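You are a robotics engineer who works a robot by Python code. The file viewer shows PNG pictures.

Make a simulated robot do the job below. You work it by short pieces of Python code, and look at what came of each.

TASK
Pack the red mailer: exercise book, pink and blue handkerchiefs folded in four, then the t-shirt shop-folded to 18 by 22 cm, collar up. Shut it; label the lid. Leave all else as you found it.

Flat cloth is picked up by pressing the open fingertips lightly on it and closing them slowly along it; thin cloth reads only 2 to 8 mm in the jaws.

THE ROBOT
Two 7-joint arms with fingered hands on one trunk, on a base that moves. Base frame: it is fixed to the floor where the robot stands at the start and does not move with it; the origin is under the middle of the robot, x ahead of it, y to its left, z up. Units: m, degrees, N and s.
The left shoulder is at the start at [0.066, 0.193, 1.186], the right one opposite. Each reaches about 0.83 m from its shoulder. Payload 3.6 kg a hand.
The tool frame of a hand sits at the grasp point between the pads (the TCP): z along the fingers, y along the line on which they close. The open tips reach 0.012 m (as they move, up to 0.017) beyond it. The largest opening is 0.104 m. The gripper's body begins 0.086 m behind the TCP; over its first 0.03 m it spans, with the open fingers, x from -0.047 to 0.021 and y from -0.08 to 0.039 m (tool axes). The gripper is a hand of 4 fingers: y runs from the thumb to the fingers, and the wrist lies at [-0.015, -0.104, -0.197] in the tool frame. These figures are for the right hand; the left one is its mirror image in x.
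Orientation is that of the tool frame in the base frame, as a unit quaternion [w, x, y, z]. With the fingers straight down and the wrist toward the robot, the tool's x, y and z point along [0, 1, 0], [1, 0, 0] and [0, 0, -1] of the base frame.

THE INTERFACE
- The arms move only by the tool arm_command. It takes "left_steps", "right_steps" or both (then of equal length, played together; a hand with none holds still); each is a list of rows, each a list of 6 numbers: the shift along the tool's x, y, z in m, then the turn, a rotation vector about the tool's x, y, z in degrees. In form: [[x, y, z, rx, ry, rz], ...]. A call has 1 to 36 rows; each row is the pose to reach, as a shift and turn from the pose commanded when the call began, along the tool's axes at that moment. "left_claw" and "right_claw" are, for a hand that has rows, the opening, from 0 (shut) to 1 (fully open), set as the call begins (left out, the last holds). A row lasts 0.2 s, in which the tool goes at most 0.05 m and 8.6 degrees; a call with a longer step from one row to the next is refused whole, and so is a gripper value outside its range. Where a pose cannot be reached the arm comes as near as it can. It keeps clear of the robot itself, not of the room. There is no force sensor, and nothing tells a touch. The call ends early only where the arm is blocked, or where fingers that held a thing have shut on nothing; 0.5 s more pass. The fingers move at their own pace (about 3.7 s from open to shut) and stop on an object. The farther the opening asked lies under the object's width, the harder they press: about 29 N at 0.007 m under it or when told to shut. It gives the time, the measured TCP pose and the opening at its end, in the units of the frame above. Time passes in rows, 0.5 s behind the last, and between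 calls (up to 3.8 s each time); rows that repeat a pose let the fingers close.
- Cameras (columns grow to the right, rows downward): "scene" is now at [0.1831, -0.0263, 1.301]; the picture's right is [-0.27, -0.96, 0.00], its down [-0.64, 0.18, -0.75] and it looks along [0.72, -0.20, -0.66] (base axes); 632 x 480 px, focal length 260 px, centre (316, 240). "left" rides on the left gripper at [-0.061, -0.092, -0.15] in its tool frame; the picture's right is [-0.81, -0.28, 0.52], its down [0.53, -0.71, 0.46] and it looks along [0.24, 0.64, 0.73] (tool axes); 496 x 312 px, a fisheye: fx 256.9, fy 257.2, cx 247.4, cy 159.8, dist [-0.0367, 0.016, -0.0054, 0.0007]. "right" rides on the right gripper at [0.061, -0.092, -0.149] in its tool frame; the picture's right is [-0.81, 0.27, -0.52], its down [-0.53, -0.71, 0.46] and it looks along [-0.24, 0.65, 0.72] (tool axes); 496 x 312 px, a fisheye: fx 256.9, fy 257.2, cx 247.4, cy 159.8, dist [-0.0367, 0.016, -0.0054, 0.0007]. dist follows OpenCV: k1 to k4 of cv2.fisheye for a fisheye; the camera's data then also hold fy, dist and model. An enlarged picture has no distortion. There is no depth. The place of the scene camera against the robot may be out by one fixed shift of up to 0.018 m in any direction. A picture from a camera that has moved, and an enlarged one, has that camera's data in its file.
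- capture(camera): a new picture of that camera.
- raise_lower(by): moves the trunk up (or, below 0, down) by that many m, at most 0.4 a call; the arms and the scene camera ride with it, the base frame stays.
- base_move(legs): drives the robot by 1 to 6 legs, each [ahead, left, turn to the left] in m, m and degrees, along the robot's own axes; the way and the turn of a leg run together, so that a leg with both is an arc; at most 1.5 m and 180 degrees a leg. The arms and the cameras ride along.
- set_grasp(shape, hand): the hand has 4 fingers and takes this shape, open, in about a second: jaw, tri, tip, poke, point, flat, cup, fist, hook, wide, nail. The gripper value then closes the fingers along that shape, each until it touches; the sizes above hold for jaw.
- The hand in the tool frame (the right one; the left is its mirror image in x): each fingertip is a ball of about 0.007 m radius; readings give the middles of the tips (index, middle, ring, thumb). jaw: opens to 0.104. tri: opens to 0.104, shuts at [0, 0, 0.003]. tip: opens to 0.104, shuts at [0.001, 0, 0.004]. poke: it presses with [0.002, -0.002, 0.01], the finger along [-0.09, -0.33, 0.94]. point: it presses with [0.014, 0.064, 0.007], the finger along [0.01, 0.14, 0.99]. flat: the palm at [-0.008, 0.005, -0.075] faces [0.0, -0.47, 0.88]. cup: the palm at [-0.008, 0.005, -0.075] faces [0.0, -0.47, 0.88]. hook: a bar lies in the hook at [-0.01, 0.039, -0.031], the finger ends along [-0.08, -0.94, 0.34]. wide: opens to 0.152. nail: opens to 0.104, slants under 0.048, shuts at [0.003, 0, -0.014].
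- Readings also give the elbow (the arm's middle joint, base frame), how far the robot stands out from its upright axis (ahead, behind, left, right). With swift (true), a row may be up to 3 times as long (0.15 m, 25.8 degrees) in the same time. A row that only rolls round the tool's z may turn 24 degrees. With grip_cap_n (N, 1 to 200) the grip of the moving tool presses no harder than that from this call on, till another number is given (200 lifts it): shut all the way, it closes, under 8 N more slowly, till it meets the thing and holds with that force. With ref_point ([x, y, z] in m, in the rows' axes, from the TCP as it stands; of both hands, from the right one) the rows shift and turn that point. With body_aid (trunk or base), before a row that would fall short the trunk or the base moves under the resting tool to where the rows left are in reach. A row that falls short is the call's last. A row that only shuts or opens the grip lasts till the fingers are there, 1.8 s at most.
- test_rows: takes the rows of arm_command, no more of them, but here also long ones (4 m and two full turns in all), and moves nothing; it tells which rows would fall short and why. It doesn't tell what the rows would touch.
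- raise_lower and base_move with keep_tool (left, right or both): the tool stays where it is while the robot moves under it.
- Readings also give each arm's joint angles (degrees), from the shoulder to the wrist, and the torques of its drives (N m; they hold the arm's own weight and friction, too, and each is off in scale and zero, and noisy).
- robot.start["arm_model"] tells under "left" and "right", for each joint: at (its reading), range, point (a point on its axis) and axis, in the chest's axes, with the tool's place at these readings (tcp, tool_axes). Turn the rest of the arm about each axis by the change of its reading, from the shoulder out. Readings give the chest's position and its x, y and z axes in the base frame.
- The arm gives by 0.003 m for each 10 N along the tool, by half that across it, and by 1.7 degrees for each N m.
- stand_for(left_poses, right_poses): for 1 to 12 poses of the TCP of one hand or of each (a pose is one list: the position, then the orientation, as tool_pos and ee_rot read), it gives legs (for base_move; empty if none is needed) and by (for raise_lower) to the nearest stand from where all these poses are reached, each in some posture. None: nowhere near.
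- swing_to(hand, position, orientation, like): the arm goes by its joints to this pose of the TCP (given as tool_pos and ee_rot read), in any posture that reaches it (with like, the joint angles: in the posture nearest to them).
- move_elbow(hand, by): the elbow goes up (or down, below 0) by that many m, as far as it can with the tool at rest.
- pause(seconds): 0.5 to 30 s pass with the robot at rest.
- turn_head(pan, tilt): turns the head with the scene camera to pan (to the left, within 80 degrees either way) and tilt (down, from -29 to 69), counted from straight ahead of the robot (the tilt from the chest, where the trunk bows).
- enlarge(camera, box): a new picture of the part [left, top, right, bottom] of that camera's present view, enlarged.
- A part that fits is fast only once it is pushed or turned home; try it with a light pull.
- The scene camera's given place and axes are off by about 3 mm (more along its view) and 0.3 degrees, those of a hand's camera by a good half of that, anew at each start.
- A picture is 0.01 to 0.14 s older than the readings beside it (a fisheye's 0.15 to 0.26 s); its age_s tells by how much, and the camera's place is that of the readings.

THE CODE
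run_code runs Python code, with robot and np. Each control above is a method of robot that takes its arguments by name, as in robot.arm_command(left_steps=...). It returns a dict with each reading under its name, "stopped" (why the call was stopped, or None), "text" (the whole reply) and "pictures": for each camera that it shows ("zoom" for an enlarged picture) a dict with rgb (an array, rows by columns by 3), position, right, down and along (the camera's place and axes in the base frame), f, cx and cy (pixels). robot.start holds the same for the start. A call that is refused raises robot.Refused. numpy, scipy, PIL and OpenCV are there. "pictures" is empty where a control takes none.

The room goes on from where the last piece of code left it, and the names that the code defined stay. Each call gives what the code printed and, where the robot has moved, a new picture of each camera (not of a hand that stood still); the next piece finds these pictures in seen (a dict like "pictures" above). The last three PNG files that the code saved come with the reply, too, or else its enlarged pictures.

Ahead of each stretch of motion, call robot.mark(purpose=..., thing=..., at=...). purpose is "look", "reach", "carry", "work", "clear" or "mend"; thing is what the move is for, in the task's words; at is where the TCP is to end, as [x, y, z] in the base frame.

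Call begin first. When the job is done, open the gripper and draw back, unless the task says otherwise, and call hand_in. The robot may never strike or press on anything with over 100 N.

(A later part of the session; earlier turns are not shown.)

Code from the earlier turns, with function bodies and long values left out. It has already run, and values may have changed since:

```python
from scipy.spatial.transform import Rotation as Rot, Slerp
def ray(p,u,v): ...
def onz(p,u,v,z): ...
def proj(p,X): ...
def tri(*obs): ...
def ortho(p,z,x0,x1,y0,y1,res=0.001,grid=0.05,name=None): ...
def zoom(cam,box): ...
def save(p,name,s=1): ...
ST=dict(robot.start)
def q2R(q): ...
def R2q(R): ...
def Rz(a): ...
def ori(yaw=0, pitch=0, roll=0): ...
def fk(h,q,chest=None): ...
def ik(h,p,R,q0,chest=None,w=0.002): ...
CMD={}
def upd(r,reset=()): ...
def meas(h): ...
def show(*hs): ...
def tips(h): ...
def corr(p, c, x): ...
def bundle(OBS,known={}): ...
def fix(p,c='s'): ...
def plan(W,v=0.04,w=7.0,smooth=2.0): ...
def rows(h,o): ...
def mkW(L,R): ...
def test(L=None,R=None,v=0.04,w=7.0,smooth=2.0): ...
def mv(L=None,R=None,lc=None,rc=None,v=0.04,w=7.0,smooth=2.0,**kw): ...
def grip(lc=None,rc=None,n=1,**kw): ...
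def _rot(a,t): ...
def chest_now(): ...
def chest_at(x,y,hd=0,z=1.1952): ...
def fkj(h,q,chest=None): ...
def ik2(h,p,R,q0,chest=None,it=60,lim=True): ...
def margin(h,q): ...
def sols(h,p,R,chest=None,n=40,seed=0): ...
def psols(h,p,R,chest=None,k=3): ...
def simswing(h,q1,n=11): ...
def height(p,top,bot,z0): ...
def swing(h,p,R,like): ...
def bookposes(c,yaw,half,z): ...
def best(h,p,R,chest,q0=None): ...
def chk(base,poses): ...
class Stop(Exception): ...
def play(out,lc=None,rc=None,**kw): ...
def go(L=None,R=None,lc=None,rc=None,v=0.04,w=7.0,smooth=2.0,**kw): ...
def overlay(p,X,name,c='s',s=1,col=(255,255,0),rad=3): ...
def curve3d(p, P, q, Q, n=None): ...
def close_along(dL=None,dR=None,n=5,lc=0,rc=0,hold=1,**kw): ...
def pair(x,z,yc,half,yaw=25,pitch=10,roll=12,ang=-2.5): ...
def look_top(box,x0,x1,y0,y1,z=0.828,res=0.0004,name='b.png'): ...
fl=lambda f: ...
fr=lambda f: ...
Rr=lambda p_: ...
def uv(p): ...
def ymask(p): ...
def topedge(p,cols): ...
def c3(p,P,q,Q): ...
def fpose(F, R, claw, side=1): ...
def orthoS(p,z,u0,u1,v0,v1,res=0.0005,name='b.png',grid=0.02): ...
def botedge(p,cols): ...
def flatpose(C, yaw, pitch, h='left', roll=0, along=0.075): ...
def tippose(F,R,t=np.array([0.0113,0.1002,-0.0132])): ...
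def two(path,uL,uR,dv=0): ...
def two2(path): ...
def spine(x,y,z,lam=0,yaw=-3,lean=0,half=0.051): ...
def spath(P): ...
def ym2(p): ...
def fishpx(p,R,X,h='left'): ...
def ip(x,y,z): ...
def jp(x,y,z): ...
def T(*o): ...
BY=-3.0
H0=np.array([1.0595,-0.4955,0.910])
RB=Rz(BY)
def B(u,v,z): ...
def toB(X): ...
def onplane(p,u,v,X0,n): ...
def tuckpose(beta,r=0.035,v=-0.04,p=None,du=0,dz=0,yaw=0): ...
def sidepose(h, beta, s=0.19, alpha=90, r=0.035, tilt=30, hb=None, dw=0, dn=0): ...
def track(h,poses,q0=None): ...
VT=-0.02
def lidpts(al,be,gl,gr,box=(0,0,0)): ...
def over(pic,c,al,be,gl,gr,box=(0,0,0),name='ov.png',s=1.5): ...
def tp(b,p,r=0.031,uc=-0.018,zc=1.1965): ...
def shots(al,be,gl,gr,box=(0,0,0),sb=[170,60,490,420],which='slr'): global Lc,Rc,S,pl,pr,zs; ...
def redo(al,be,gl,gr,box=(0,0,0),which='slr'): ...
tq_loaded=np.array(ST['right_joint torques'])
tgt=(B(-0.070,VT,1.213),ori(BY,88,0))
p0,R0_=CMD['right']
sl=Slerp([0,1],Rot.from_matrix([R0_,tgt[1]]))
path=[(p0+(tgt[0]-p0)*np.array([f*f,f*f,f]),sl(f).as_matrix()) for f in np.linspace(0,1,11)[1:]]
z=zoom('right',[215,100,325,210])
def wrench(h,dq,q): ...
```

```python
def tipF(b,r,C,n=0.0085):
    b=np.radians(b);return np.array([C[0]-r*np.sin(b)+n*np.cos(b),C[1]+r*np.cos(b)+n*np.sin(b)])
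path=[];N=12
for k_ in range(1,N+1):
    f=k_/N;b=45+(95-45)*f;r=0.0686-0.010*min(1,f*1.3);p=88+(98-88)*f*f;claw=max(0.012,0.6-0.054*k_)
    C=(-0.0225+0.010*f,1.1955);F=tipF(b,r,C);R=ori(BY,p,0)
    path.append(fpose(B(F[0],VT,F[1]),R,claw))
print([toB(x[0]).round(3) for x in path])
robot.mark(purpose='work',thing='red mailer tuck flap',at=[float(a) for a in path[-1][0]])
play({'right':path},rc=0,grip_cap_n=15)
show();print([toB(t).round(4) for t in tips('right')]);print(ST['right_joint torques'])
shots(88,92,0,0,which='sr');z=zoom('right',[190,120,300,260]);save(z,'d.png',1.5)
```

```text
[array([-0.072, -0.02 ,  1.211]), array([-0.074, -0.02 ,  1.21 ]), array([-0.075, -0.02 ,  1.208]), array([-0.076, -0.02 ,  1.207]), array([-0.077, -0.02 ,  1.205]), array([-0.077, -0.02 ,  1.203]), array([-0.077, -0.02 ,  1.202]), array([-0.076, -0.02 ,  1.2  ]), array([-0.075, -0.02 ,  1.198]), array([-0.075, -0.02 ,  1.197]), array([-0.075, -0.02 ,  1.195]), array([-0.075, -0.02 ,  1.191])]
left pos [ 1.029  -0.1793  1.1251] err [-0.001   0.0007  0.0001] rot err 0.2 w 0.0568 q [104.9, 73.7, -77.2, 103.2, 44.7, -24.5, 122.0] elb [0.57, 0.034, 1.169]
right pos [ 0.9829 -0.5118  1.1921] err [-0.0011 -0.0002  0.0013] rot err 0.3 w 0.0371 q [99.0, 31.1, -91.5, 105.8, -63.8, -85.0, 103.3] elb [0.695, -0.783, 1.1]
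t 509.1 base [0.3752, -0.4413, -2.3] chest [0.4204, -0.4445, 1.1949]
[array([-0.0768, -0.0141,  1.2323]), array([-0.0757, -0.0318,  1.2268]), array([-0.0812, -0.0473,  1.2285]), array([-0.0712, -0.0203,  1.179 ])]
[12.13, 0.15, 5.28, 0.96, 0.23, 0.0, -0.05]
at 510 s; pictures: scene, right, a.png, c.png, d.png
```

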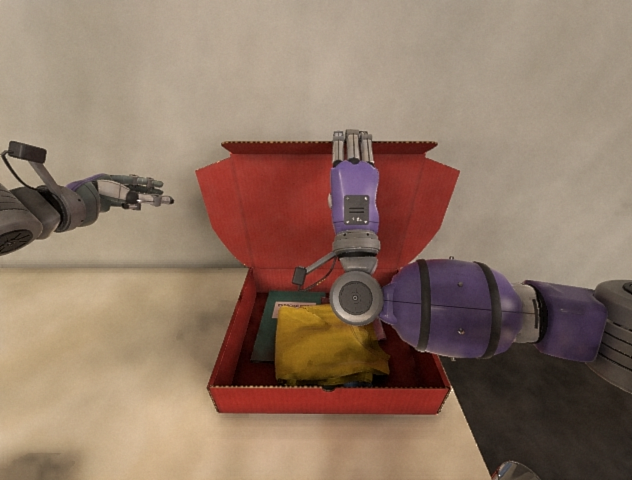

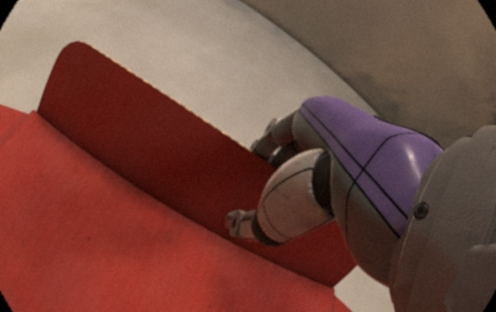

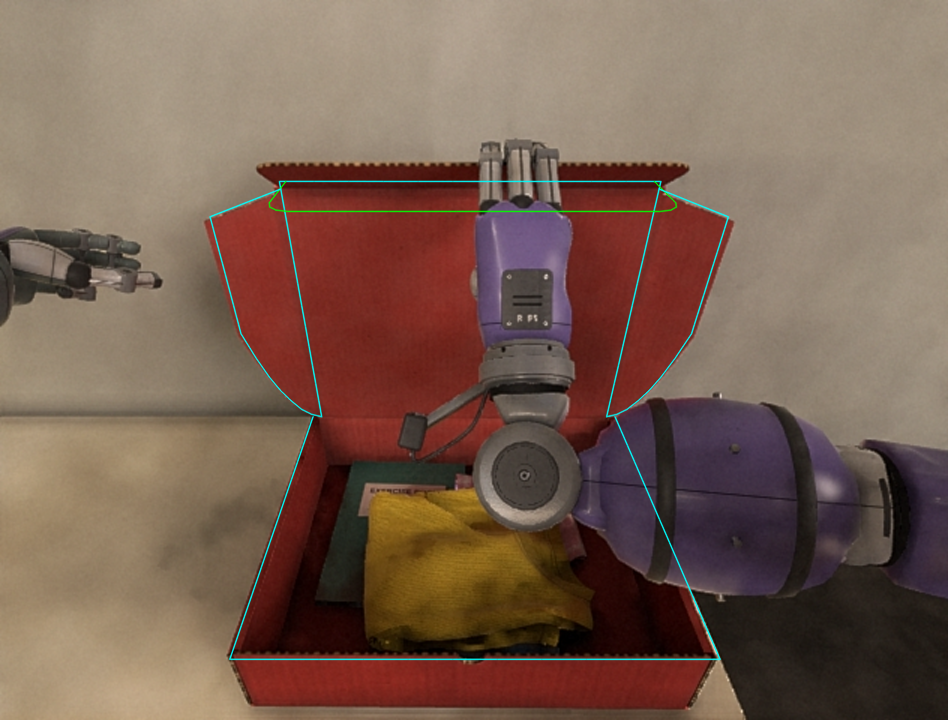

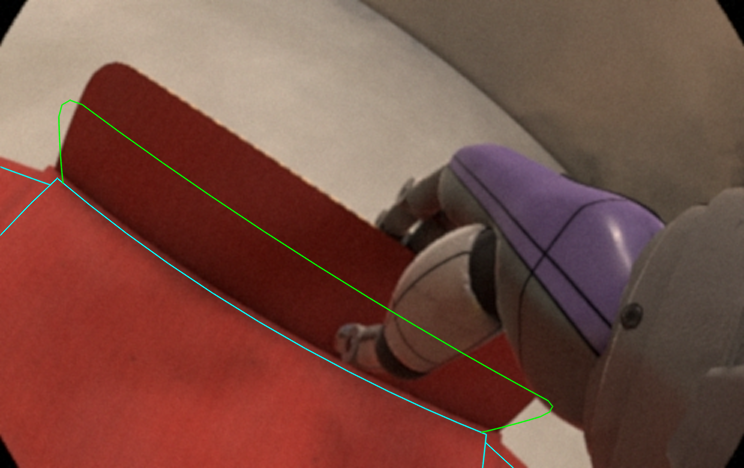

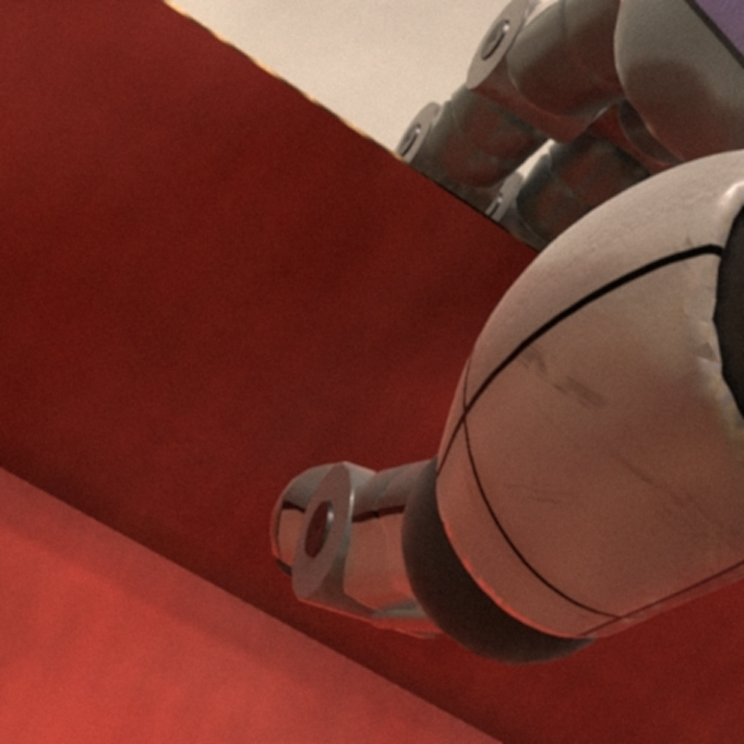

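```python
tf=np.array([0,0.037,0.004])
def push(b,r,p,cu):
    F=tipF(b,r,(cu,1.1955));R=ori(BY,p,0);return (B(F[0],VT,F[1])-R@tf,R)
print(toB(push(66,0.062,98,-0.023)[0]),toB(CMD['right'][0]))
W=[push(80,0.061,98,-0.019),push(95,0.059,99,-0.013),push(112,0.058,102,-0.005)]
robot.mark(purpose='work',thing='red mailer tuck flap',at=[float(a) for a in W[-1][0]])
go(R=W,v=0.008,smooth=1.5)
show();print([toB(t).round(4) for t in tips('right')]);print(ST['right_joint torques'],np.array(ST['right_fingertips']))
shots(89,108,0,0)
```

```text
[-0.075  -0.02    1.1913] [-0.0745 -0.02    1.1908]
left pos [ 1.0287 -0.1793  1.1254] err [-0.0013  0.0007  0.0004] rot err 0.2 w 0.0568 q [104.9, 73.7, -77.2, 103.3, 44.8, -24.6, 121.9] elb [0.57, 0.034, 1.168]
right pos [ 0.9988 -0.5125  1.1473] err [-0.0016 -0.0001  0.0027] rot err 0.3 w 0.0202 q [95.3, 27.4, -94.9, 93.9, -72.3, -87.7, 112.8] elb [0.697, -0.765, 1.077]
t 512.3 base [0.3752, -0.4413, -2.3] chest [0.4202, -0.4445, 1.1946]
[array([-0.0628, -0.0136,  1.1759]), array([-0.0616, -0.0316,  1.1751]), array([-0.0658, -0.0479,  1.1747]), array([-0.0654, -0.0178,  1.1584])]
[11.85, 0.21, 4.48, 0.73, 0.77, 0.35, -0.02] [[ 0.0065  0.0286  0.003 ]
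 [-0.0115  0.0275  0.0041]
 [-0.0278  0.028  -0.0001]
 [ 0.0023  0.0121 -0.0032]]
at 512 s; pictures: scene, right, a.png, b.png, c.png
```

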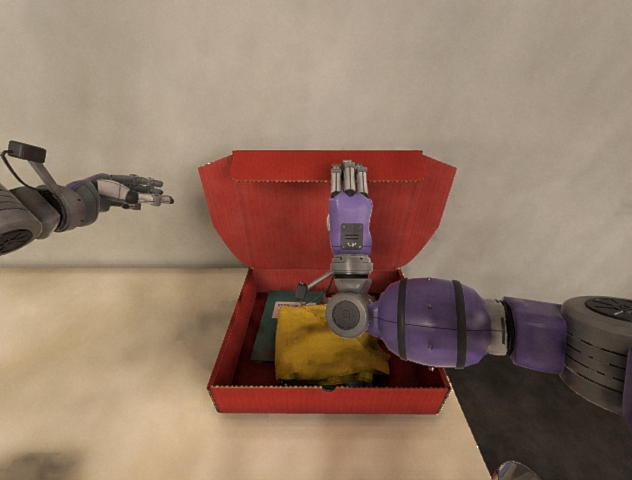

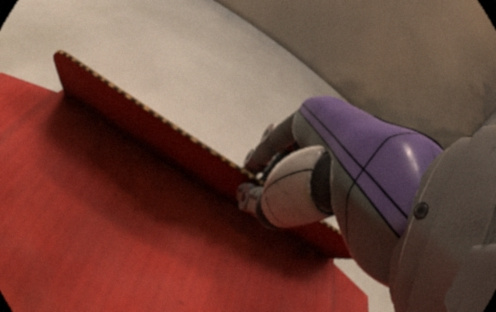

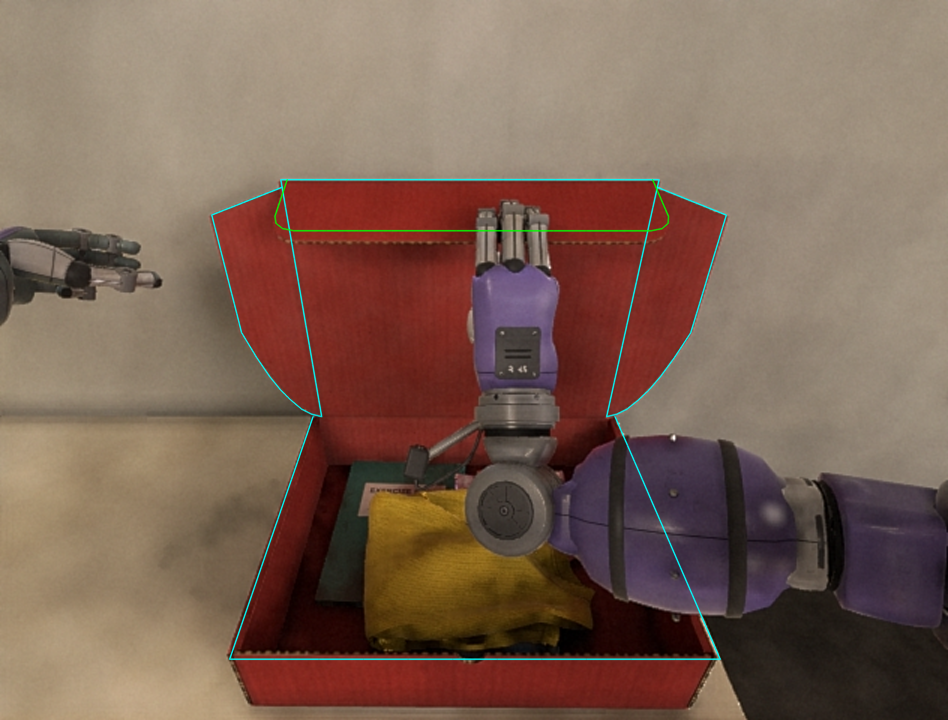

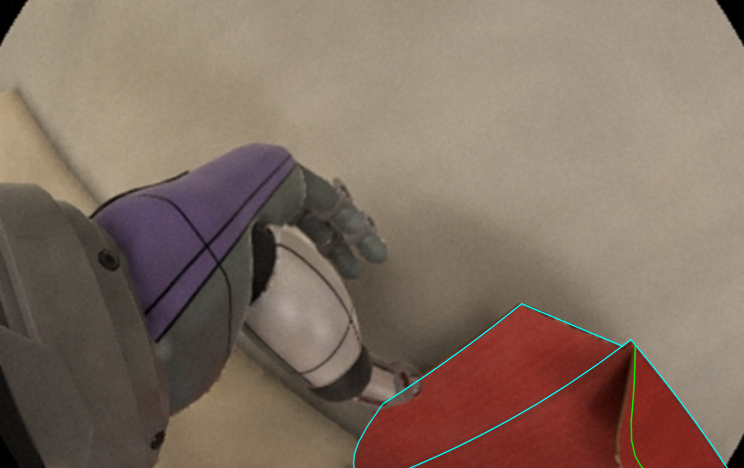

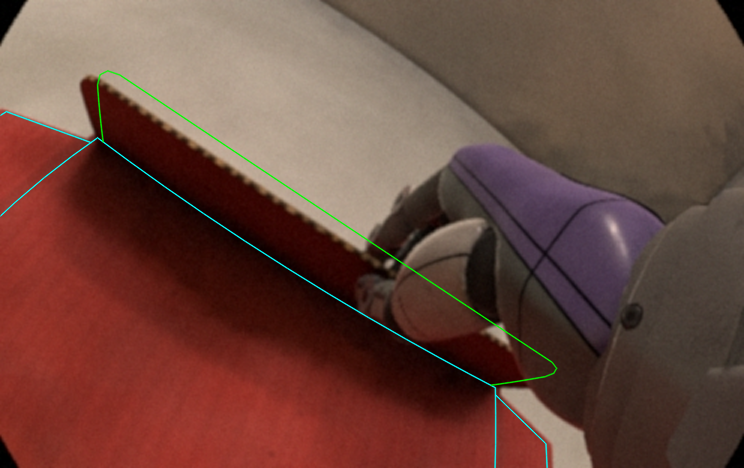

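```python
def rot_about(pose,P,deg):
    # fold-direction rotation about the box's v axis through P (top goes toward the robot for deg>0)
    Q=RB@Rot.from_euler('y',-deg,degrees=True).as_matrix()@RB.T
    return (P+Q@(pose[0]-P),Q@pose[1])
Cc=B(-0.007,0,1.1955)
W=[rot_about(rot_about(CMD['right'],Cc,19*f),H0,-5*f) for f in(0.5,1.0)]
print([toB(w[0]) for w in W])
robot.mark(purpose='work',thing='red mailer tuck flap',at=[float(a) for a in W[-1][0]])
go(R=W,v=0.008,w=4,smooth=1.5)
show();print([toB(t).round(4) for t in tips('right')]);print(ST['right_joint torques'],np.array(ST['right_fingertips']))
shots(94,138,0,0)
```

```text
[array([-0.0391, -0.02  ,  1.1388]), array([-0.0194, -0.02  ,  1.1333])]
left pos [ 1.0287 -0.1792  1.1253] err [-0.0013  0.0008  0.0003] rot err 0.2 w 0.0568 q [104.9, 73.7, -77.2, 103.3, 44.8, -24.6, 121.9] elb [0.57, 0.034, 1.168]
right pos [ 1.0376 -0.5148  1.1364] err [-0.0014 -0.0003  0.0031] rot err 0.5 w 0.0202 q [93.6, 16.2, -95.8, 63.6, -84.5, -93.1, 131.9] elb [0.7111, -0.707, 1.062]
t 514.3 base [0.3752, -0.4412, -2.3] chest [0.4202, -0.4444, 1.1946]
[array([-0.0309, -0.0138,  1.1633]), array([-0.0296, -0.0309,  1.1641]), array([-0.0335, -0.0481,  1.1615]), array([-0.0295, -0.0183,  1.1464])]
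[12.15, -0.3, 3.34, 0.55, 0.46, 0.44, 0.0] [[ 0.0065  0.0286  0.003 ]
 [-0.0106  0.0286  0.0045]
 [-0.0278  0.028  -0.0001]
 [ 0.0021  0.0128 -0.0033]]
at 514 s; pictures: scene, right, a.png, b.png, c.png
```

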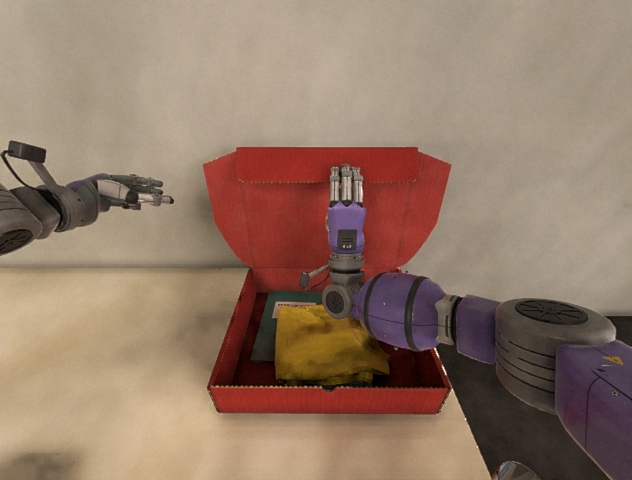

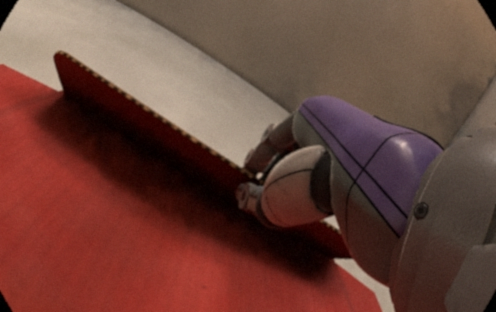

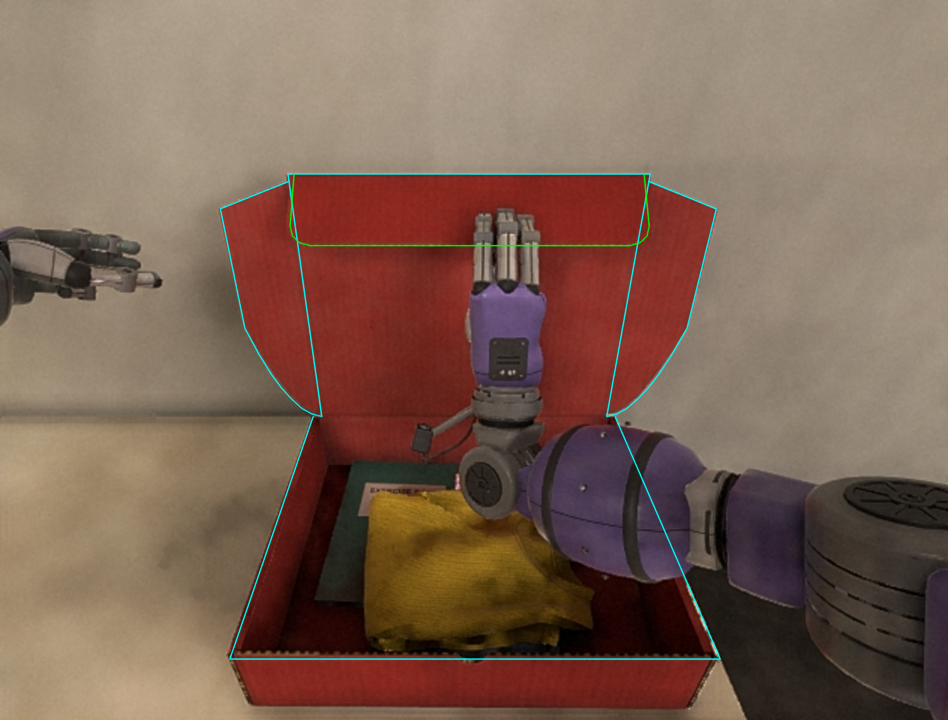

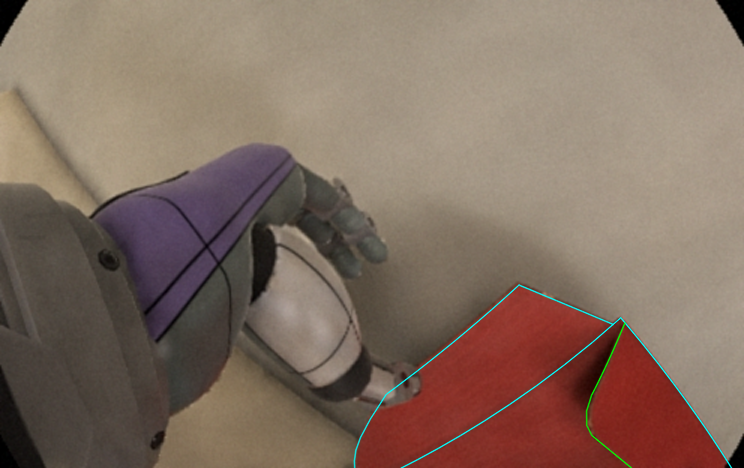

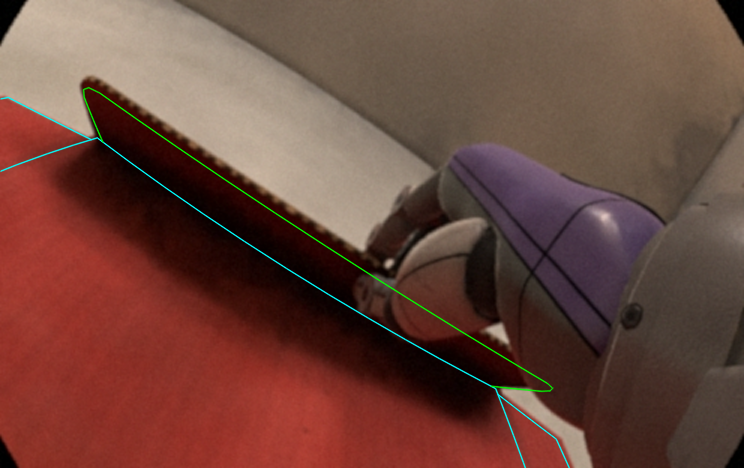

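```python
def push2(b,r,p,cu,claw=0.55):
    F=tipF(b,r,(cu,1.1955));return fpose(B(F[0],VT,F[1]),ori(BY,p,0),claw)
W=[push2(118,0.059,106,0.008),push2(100,0.060,98,0.0),push2(82,0.061,92,-0.002)]
robot.mark(purpose='clear',thing='red mailer tuck flap',at=[float(a) for a in W[-1][0]])
go(R=W,v=0.01,w=5,smooth=1.5,rc=0.55)
show();print([toB(t).round(4) for t in tips('right')])
shots(90,100,0,0)
```

```text
left pos [ 1.0294 -0.1793  1.125 ] err [-0.0006  0.0007  0.    ] rot err 0.2 w 0.0568 q [104.7, 73.6, -77.2, 103.2, 44.5, -24.5, 122.1] elb [0.57, 0.034, 1.169]
right pos [ 0.9939 -0.5119  1.1768] err [-0.0007  0.0002  0.0001] rot err 0.2 w 0.0657 q [97.4, 31.3, -89.0, 106.5, -58.6, -82.1, 101.3] elb [0.693, -0.784, 1.094]
t 516.5 base [0.3752, -0.4413, -2.3] chest [0.4206, -0.4445, 1.1956]
[array([-0.0617, -0.0131,  1.2217]), array([-0.0617, -0.0309,  1.217 ]), array([-0.0666, -0.046 ,  1.2167]), array([-0.0598, -0.0199,  1.1397])]
at 517 s; pictures: scene, right, a.png, b.png, c.png
```

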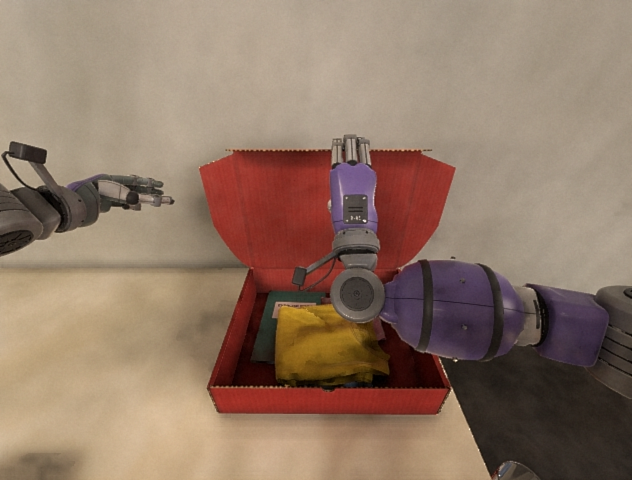

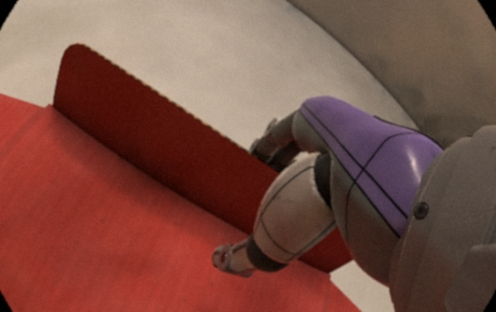

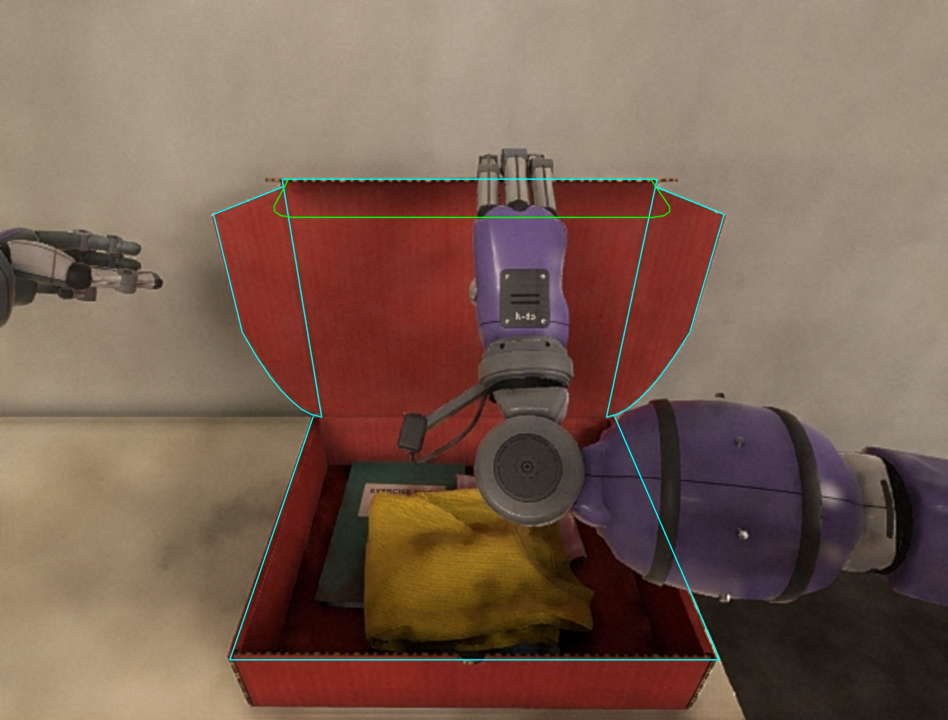

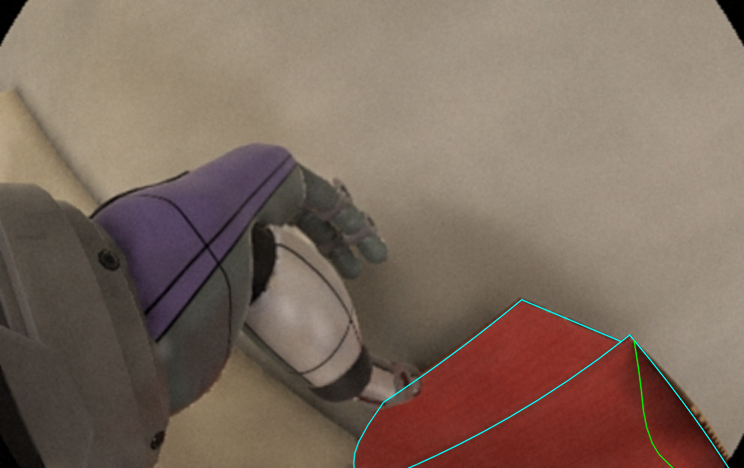

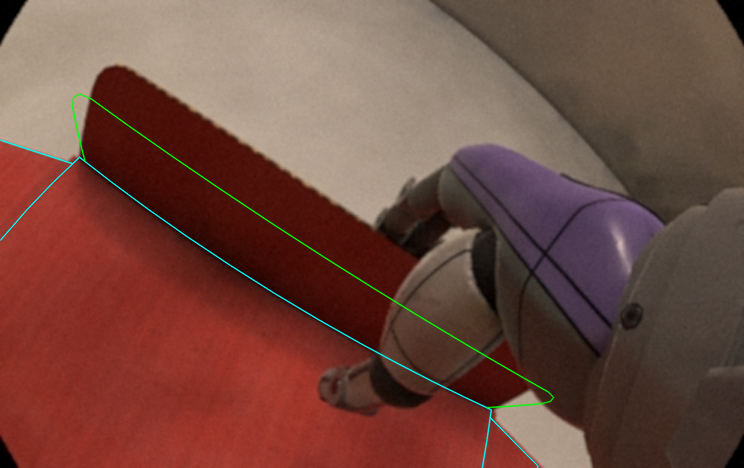

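```python
def sp(h,beta,hb,alpha=90,rho=10,s=0.232,r=0.056,dw=0,du=0):
    # pinch centre on a side flap; rho: hand tilt against the flap's edge normal
    sg=1 if h=='left' else -1;b=np.radians(beta)
    loc=np.array([-0.001-r*np.sin(b)+du,sg*(0.1755+r*np.cos(b)+dw),s])
    Rl=Rot.from_euler('y',-(90-alpha),degrees=True).as_matrix()
    R=RB@Rl@Rot.from_euler('y',rho*min(1,hb/60.),degrees=True).as_matrix()@ori(sg*hb,0,-sg*90)
    return (H0+RB@Rl@loc-0.003*R[:,2],R)
for h in('left','right'):
    print(h)
    seq=[sp(h,0,32,dw=0.04),sp(h,0,32),sp(h,25,55),sp(h,50,64),sp(h,95,68)]+[sp(h,95,hb,a,rho) for a,hb,rho in((75,66,15),(60,64,21),(48,62,27),(38,60,32))]
    q0=None if h=='left' else [103,67,-72,97,51,-36,109]
    track(h,seq,q0)
    print('  z axis',seq[4][1][:,2].round(2),seq[-1][1][:,2].round(2))
```

```text
left
   [ 1.071 -0.222  1.142] m44 [101.  64. -76.  90.  47.  -6. 128.] elb [0.62 0.01 1.15] wr [ 0.88 -0.1   1.15]
   [ 1.069 -0.262  1.142] m41 [ 91.  59. -62.  94.  38. -15. 131.] elb [ 0.63 -0.01  1.12] wr [ 0.88 -0.14  1.15]
   [ 1.044 -0.266  1.142] m26 [ 76.  49. -42. 113.   8. -58. 146.] elb [ 0.63 -0.04  1.06] wr [ 0.83 -0.23  1.16]
   [ 1.024 -0.281  1.142] m24 [ 77.  44. -44. 118.  -0. -76. 148.] elb [ 0.65 -0.06  1.05] wr [ 0.8  -0.28  1.17]
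   [ 1.009 -0.321  1.142] m24 [ 79.  35. -49. 120.  -8. -88. 148.] elb [ 0.67 -0.1   1.04] wr [ 0.79 -0.33  1.17]
   [ 0.951 -0.318  1.119] m13 [ 67.  42. -52. 131. -25. -84. 158.] elb [ 0.63 -0.07  1.01] wr [ 0.73 -0.32  1.1 ]
   [ 0.901 -0.315  1.082] m1 [ 55.  47. -57. 134. -47. -79. 171.] elb [ 0.58 -0.05  0.99] wr [ 0.68 -0.31  1.03]
  none [ 0.869 -0.313  1.044]
  none [ 0.849 -0.312  1.007]
  z axis [ 0.89 -0.42 -0.16] [ 0.79 -0.54  0.3 ]
right
   [ 1.043 -0.769  1.142] m40 [ 124.   68. -107.   87.   75.    6.  110.] elb [ 0.56 -0.92  1.2 ] wr [ 0.84 -0.87  1.15]
   [ 1.045 -0.729  1.142] m52 [ 88.  64. -59.  92.  57. -11. 113.] elb [ 0.57 -0.91  1.12] wr [ 0.85 -0.83  1.15]
   [ 1.021 -0.722  1.142] m31 [ 68.  53. -31. 113.  12. -54. 140.] elb [ 0.57 -0.88  1.05] wr [ 0.8  -0.74  1.16]
   [ 1.002 -0.706  1.142] m24 [ 68.  47. -33. 120.   2. -72. 143.] elb [ 0.59 -0.86  1.04] wr [ 0.78 -0.69  1.17]
   [ 0.991 -0.664  1.142] m22 [ 71.  39. -38. 122.  -7. -84. 144.] elb [ 0.62 -0.83  1.02] wr [ 0.77 -0.63  1.17]
   [ 0.933 -0.661  1.119] m11 [ 56.  46. -39. 133. -23. -78. 155.] elb [ 0.56 -0.86  1.  ] wr [ 0.71 -0.63  1.1 ]
   [ 0.883 -0.658  1.082] m1 [ 40.  50. -40. 136. -47. -70. 171.] elb [ 0.5  -0.87  0.98] wr [ 0.67 -0.64  1.03]
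   [ 0.851 -0.657  1.044] m0 [ 13.  28. -16. 132. -69. -40. 172.] elb [ 0.39 -0.78  0.91] wr [ 0.64 -0.65  0.97]
  none [ 0.831 -0.656  1.007]
  z axis [ 0.93  0.33 -0.16] [0.84 0.46 0.3 ]
at 517 s; pictures: none, as the robot has not moved
```

```python
print(ST.keys())
def bestq(h,p,R,ch):
    bq=None
    for q3 in(-110,-90,-70,-50,-30,-10):
      for q5,q7 in((20,130),(-40,160)):
        q,P=ik2(h,np.array(p,float),R,[70,45,q3,100,q5,-60,q7],ch)
        if q is not None and q[5]<0 and(bq is None or margin(h,q).min()>margin(h,bq[0]).min()):bq=(q,P)
    return bq
for dx in(0,-0.06,-0.11):
    ch=chest_at(0.375+dx,-0.445,-2.3)
    for h in('left','right'):
        out=[]
        for pose in [sp(h,0,32,dw=0.04),sp(h,0,32),sp(h,95,66)]+[sp(h,95,60,38,rho) for rho in(32,42,52,62)]+[sp(h,95,60,48,42)]:
            b=bestq(h,*pose,ch);out.append(None if b is None else (int(margin(h,b[0]).min()),int(np.argmin(margin(h,b[0])))+1))
        print(dx,h,out)
```

```text
dict_keys(['stopped', 'text', 'time_s', 'left_tool_pos', 'left_ee_rot', 'left_width', 'left_shape', 'left_fingertips', 'left_joint angles', 'left_joint torques', 'left_elbow', 'right_tool_pos', 'right_ee_rot', 'right_width', 'right_shape', 'right_fingertips', 'right_joint angles', 'right_joint torques', 'right_elbow', 'trunk travel left (down, up)', 'robot x, y, heading', 'stands out', 'chest position', 'chest axes', 'head pan, tilt', 'pictures', 'arm_model', "left joints allow a turn about the tool's z of", 'stopped in row 6 (left hand)', "right joints allow a turn about the tool's z of", 'stopped in row 4 (left hand)', 'stopped in leg 1'])
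0 left [(52, 4), (48, 4), (21, 4), None, (11, 4), (4, 4), None, (2, 4)]
0 right [(55, 4), (50, 4), (20, 4), None, (10, 4), (3, 4), None, (1, 4)]
-0.06 left [(70, 4), (66, 4), (36, 4), None, (17, 7), (13, 4), (8, 4), (12, 4)]
-0.06 right [(68, 5), (67, 4), (34, 4), None, (18, 7), (12, 4), (7, 4), (11, 4)]
-0.11 left [(49, 4), (55, 4), (38, 7), None, (19, 7), (22, 4), (18, 4), (22, 4)]
-0.11 right [(48, 4), (55, 4), (39, 7), None, (20, 7), (21, 4), (17, 4), (21, 4)]
at 517 s; pictures: none, as the robot has not moved
```

```python
def sp(h,beta,hb,alpha=90,rho=20,s=0.232,r=0.056,dw=0,du=0):
    sg=1 if h=='left' else -1;b=np.radians(beta)
    loc=np.array([-0.001-r*np.sin(b)+du,sg*(0.1755+r*np.cos(b)+dw),s])
    Rl=Rot.from_euler('y',-(90-alpha),degrees=True).as_matrix()
    R=RB@Rl@Rz(sg*beta)@Rot.from_euler('x',sg*rho,degrees=True).as_matrix()@ori(sg*(hb-beta),0,-sg*90)
    return (H0+RB@Rl@loc-0.003*R[:,2],R)
print(sp('left',0,35)[1][:,2],sp('right',90,65)[1][:,2])
sb=sp('right',0,40,dw=0.05,du=-0.012)
p0,R0_=CMD['right'];sl=Slerp([0,1],Rot.from_matrix([R0_,sb[1]]))
Rw=[(B(-0.075,VT,1.192),R0_),(B(-0.125,-0.04,1.19),sl(0.08).as_matrix()),(B(-0.125,-0.20,1.165),sl(0.55).as_matrix()),(B(-0.07,-0.285,1.155),sl(0.9).as_matrix()),sb]
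track('right',Rw)
ch=chest_at(0.265,-0.437,-2.3)
for h in('left','right'):
    for pose in [sp(h,0,40,dw=0.05,du=-0.012),sp(h,0,35),sp(h,30,58),sp(h,95,66),sp(h,95,63,60,34),sp(h,95,60,38,48)]:
        b=bestq(h,*pose,ch);print(h,int(margin(h,b[0]).min()),b[0].round(0))
test(R=Rw)
```

```text
[ 0.5325 -0.7987 -0.2802] [ 0.8726  0.3775 -0.31  ]
   [ 0.984 -0.512  1.192] m32 [ 98.  32. -88. 110. -57. -83.  99.] elb [ 0.69 -0.79  1.1 ] wr [ 0.79 -0.52  1.08]
   [ 0.933 -0.529  1.19 ] m20 [ 96.  38. -87. 124. -54. -88.  97.] elb [ 0.67 -0.82  1.09] wr [ 0.73 -0.53  1.09]
   [ 0.924 -0.689  1.165] m10 [ 91.  75. -74. 134. -27. -61. 139.] elb [ 0.52 -0.94  1.15] wr [ 0.7  -0.71  1.13]
   [ 0.975 -0.776  1.155] m19 [ 95.  82. -71. 112.  -3. -22. 153.] elb [ 0.49 -0.94  1.17] wr [ 0.76 -0.84  1.16]
   [ 1.03  -0.778  1.143] m28 [102.  72. -77.  97.  13. -13. 144.] elb [ 0.54 -0.93  1.16] wr [ 0.82 -0.85  1.16]
left 65 [ 97.  46. -59.  67.  57. -14.  85.]
left 60 [102.  41. -65.  63.  69. -14.  75.]
left 53 [ 82.  30. -35.  86.   3. -52. 115.]
left 37 [ 87.  23. -40.  92.   2. -78. 134.]
left 25 [ 53.  26. -29. 119. -22. -64. 140.]
left 23 [ 29.  18. -18. 119. -43. -36. 148.]
right 62 [ 97.  50. -60.  64.  79. -12.  64.]
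right 58 [107.  46. -77.  61.  98.  -9.  54.]
right 57 [ 80.  35. -32.  87.   8. -49. 113.]
right 39 [ 85.  29. -37.  94.   5. -76. 133.]
right 23 [ 49.  31. -23. 120. -18. -61. 140.]
right 24 [ 25.  21. -12. 120. -37. -32. 147.]
16 rows: every row is in reach
right fingertips at the last pose, as now bent (base frame): [[1.062, -0.799, 1.156], [1.06, -0.804, 1.14], [1.058, -0.813, 1.126], [1.004, -0.752, 1.134]]
at 517 s; pictures: scene
```

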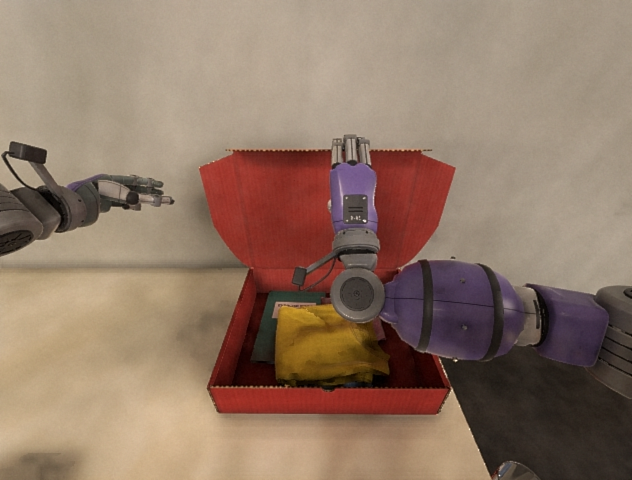

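```python
robot.mark(purpose='reach',thing='red mailer side flaps',at=[float(a) for a in sb[0]])
go(R=Rw,v=0.04,w=8,rc=0.5)
r=upd(robot.base_move(legs=[[-0.11,0,0]],keep_tool='both'),('left','right'))
show()
shots(90,72,0,0,sb=[170,70,480,400])
```

```text
left pos [ 1.0315 -0.1805  1.1248] err [0. 0. 0.] rot err 0.0 w 0.0568 q [113.0, 54.1, -85.7, 71.8, 69.7, -17.2, 96.1] elb [0.553, -0.021, 1.176]
right pos [ 1.0308 -0.7787  1.1427] err [0. 0. 0.] rot err 0.0 w 0.0503 q [115.3, 51.4, -93.8, 62.5, 22.1, 0.3, 139.8] elb [0.532, -0.867, 1.18]
t 523.1 base [0.2656, -0.4395, -2.0] chest [0.3125, -0.4406, 1.1957]
at 523 s; pictures: scene, right, a.png, b.png, c.png
```

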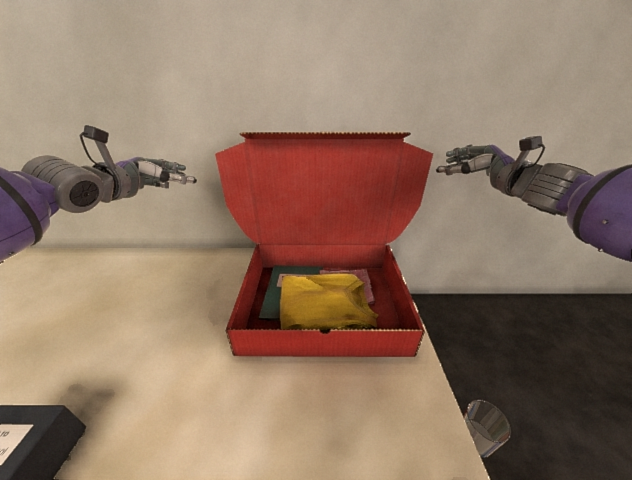

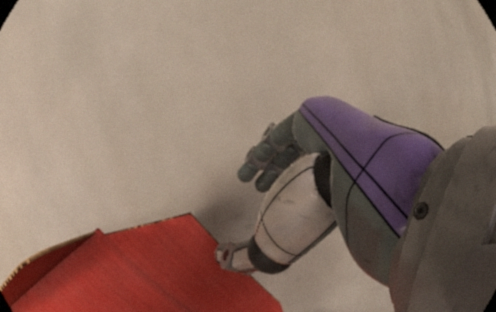

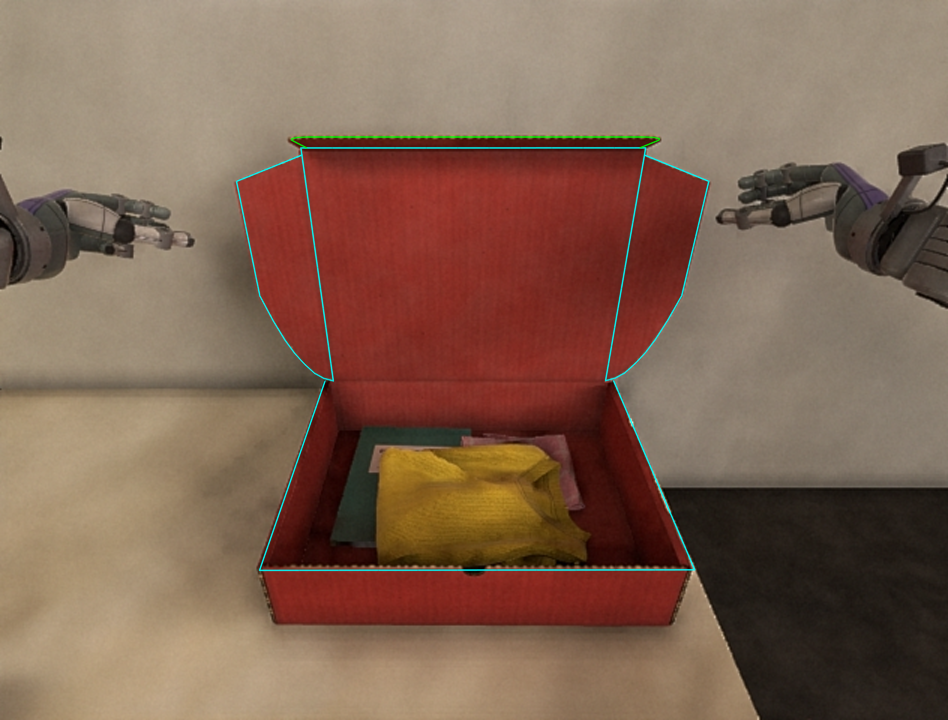

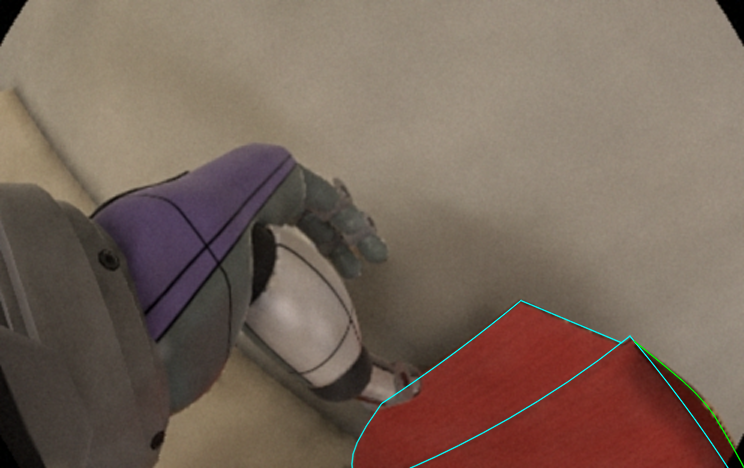

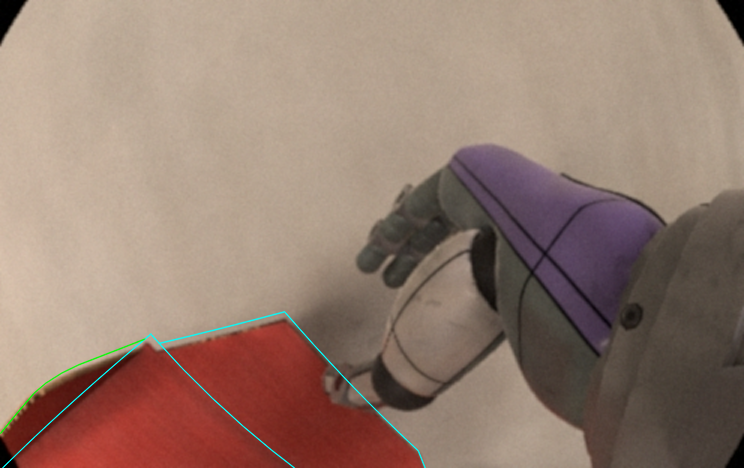

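```python
RP=0.057
robot.mark(purpose='reach',thing='red mailer side flaps',at=[float(a) for a in sp('right',0,40,r=RP)[0]])
go(L=[sp('left',0,40,r=RP,dw=0.035),sp('left',0,40,r=RP)],R=[sp('right',0,40,r=RP,dw=0.03,du=-0.003),sp('right',0,40,r=RP)],lc=0.45,rc=0.45,v=0.02)
show()
grip(lc=0,rc=0,n=1,grip_cap_n=10)
print(np.array(ST['left_fingertips']),np.array(ST['right_fingertips']),ST['left_width'],ST['right_width'])
shots(90,72,0,0,sb=[170,70,480,400])
```

```text
left pos [ 1.0691 -0.2609  1.1429] err [0.0002 0.0001 0.0001] rot err 0.1 w 0.0464 q [100.6, 40.3, -65.3, 65.5, 38.1, -14.5, 105.1] elb [0.593, -0.077, 1.128]
right pos [ 1.0449 -0.7299  1.1427] err [ 0.0006 -0.0002 -0.0001] rot err 0.2 w 0.0468 q [111.8, 47.0, -87.0, 64.5, 20.4, -6.7, 137.6] elb [0.549, -0.851, 1.169]
t 524.8 base [0.2655, -0.4395, -2.0] chest [0.3128, -0.4406, 1.1956]
[[-0.0075  0.008   0.0032]
 [ 0.0093  0.0055  0.0036]
 [ 0.0246 -0.0065 -0.0609]
 [ 0.     -0.0098  0.0024]] [[ 0.0059  0.0059  0.0042]
 [-0.011   0.005   0.002 ]
 [-0.0274  0.0049  0.0001]
 [-0.0004 -0.0137  0.0034]] 0.0046 0.0048
at 527 s; pictures: scene, right, left, a.png, b.png, c.png
```

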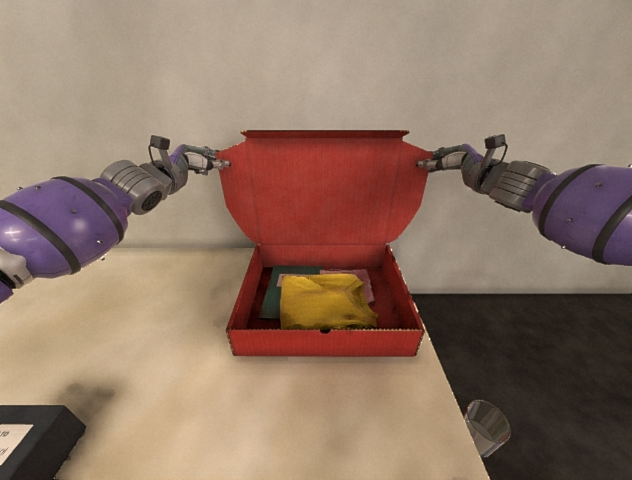

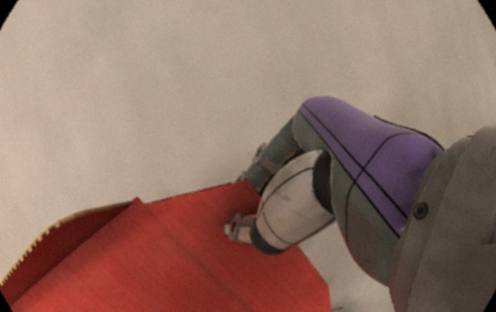

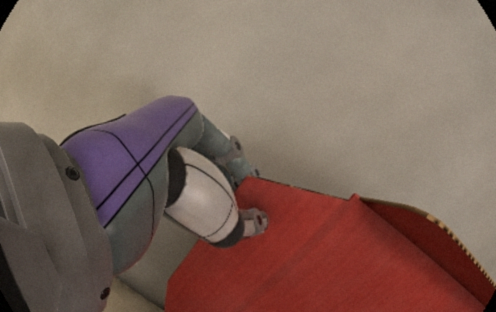

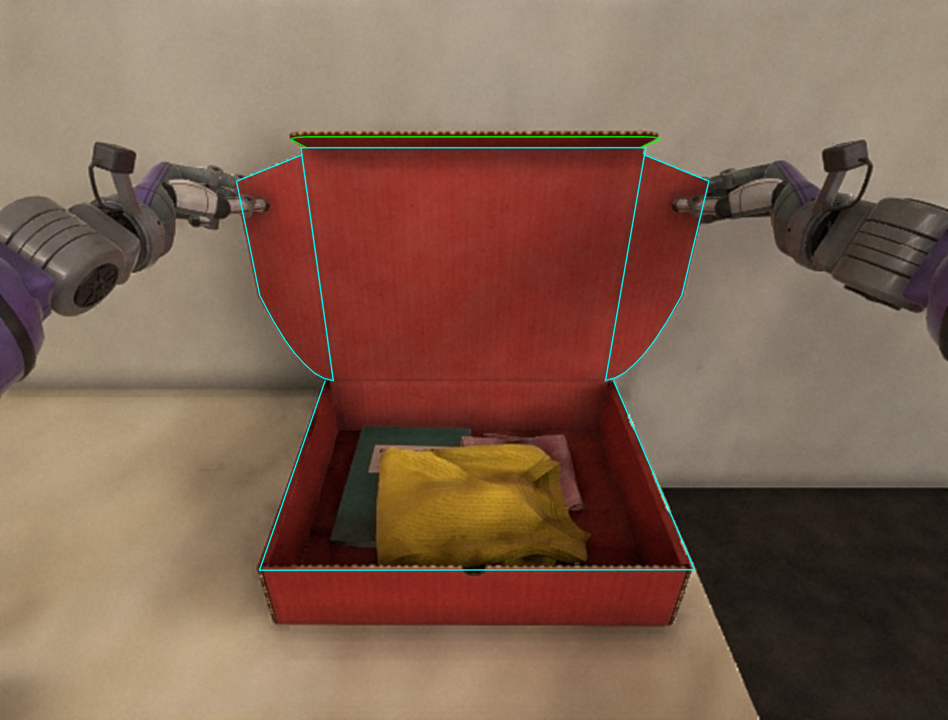

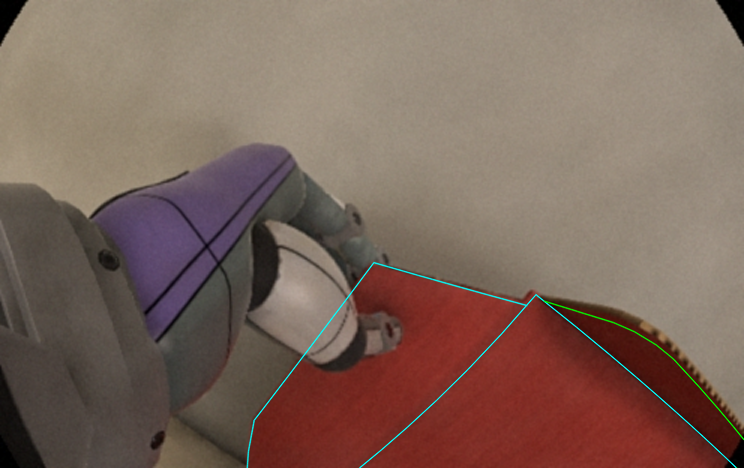

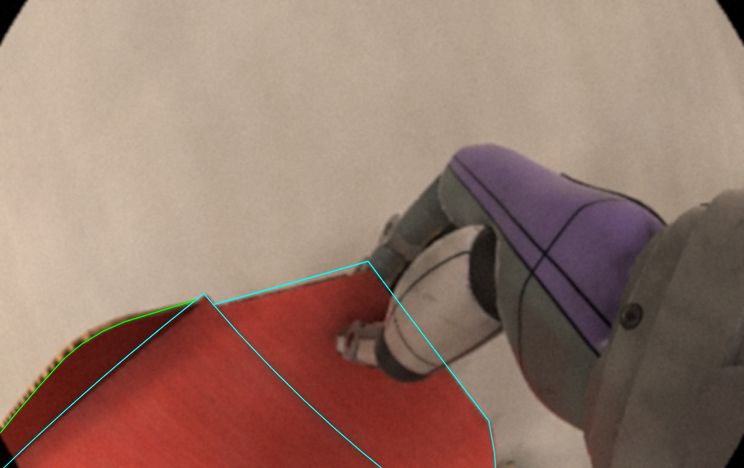

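```python
seq=[(14,53),(28,60),(45,63)]
robot.mark(purpose='work',thing='red mailer side flaps',at=[float(a) for a in sp('right',45,63,r=RP)[0]])
go(L=[sp('left',b,hb,r=RP) for b,hb in seq],R=[sp('right',b,hb,r=RP) for b,hb in seq],v=0.01,w=6,smooth=1.5)
show()
print(np.array(ST['left_fingertips']),np.array(ST['right_fingertips']))
shots(90,68,42,42,sb=[170,70,480,400])
```

```text
left pos [ 1.0278 -0.2724  1.1424] err [ 0.0007  0.0041 -0.0006] rot err 0.4 w 0.0042 q [86.8, 32.0, -44.0, 88.8, 1.6, -61.7, 126.0] elb [0.593, -0.11, 1.069]
right pos [ 1.0039 -0.714   1.1415] err [-0.0004 -0.004  -0.0015] rot err 0.3 w 0.0027 q [103.6, 47.0, -72.0, 90.2, 10.5, -57.2, 145.4] elb [0.544, -0.852, 1.143]
t 529.4 base [0.2655, -0.4395, -2.0] chest [0.3128, -0.4405, 1.1958]
[[-0.009   0.0086  0.0043]
 [ 0.0098  0.0072  0.0043]
 [ 0.0252 -0.004  -0.066 ]
 [ 0.0007 -0.0079  0.0022]] [[ 0.0063  0.004   0.0034]
 [-0.011   0.0064  0.0025]
 [-0.027   0.0067  0.0006]
 [-0.0006 -0.0097  0.0019]]
at 529 s; pictures: scene, right, left, a.png, b.png, c.png
```

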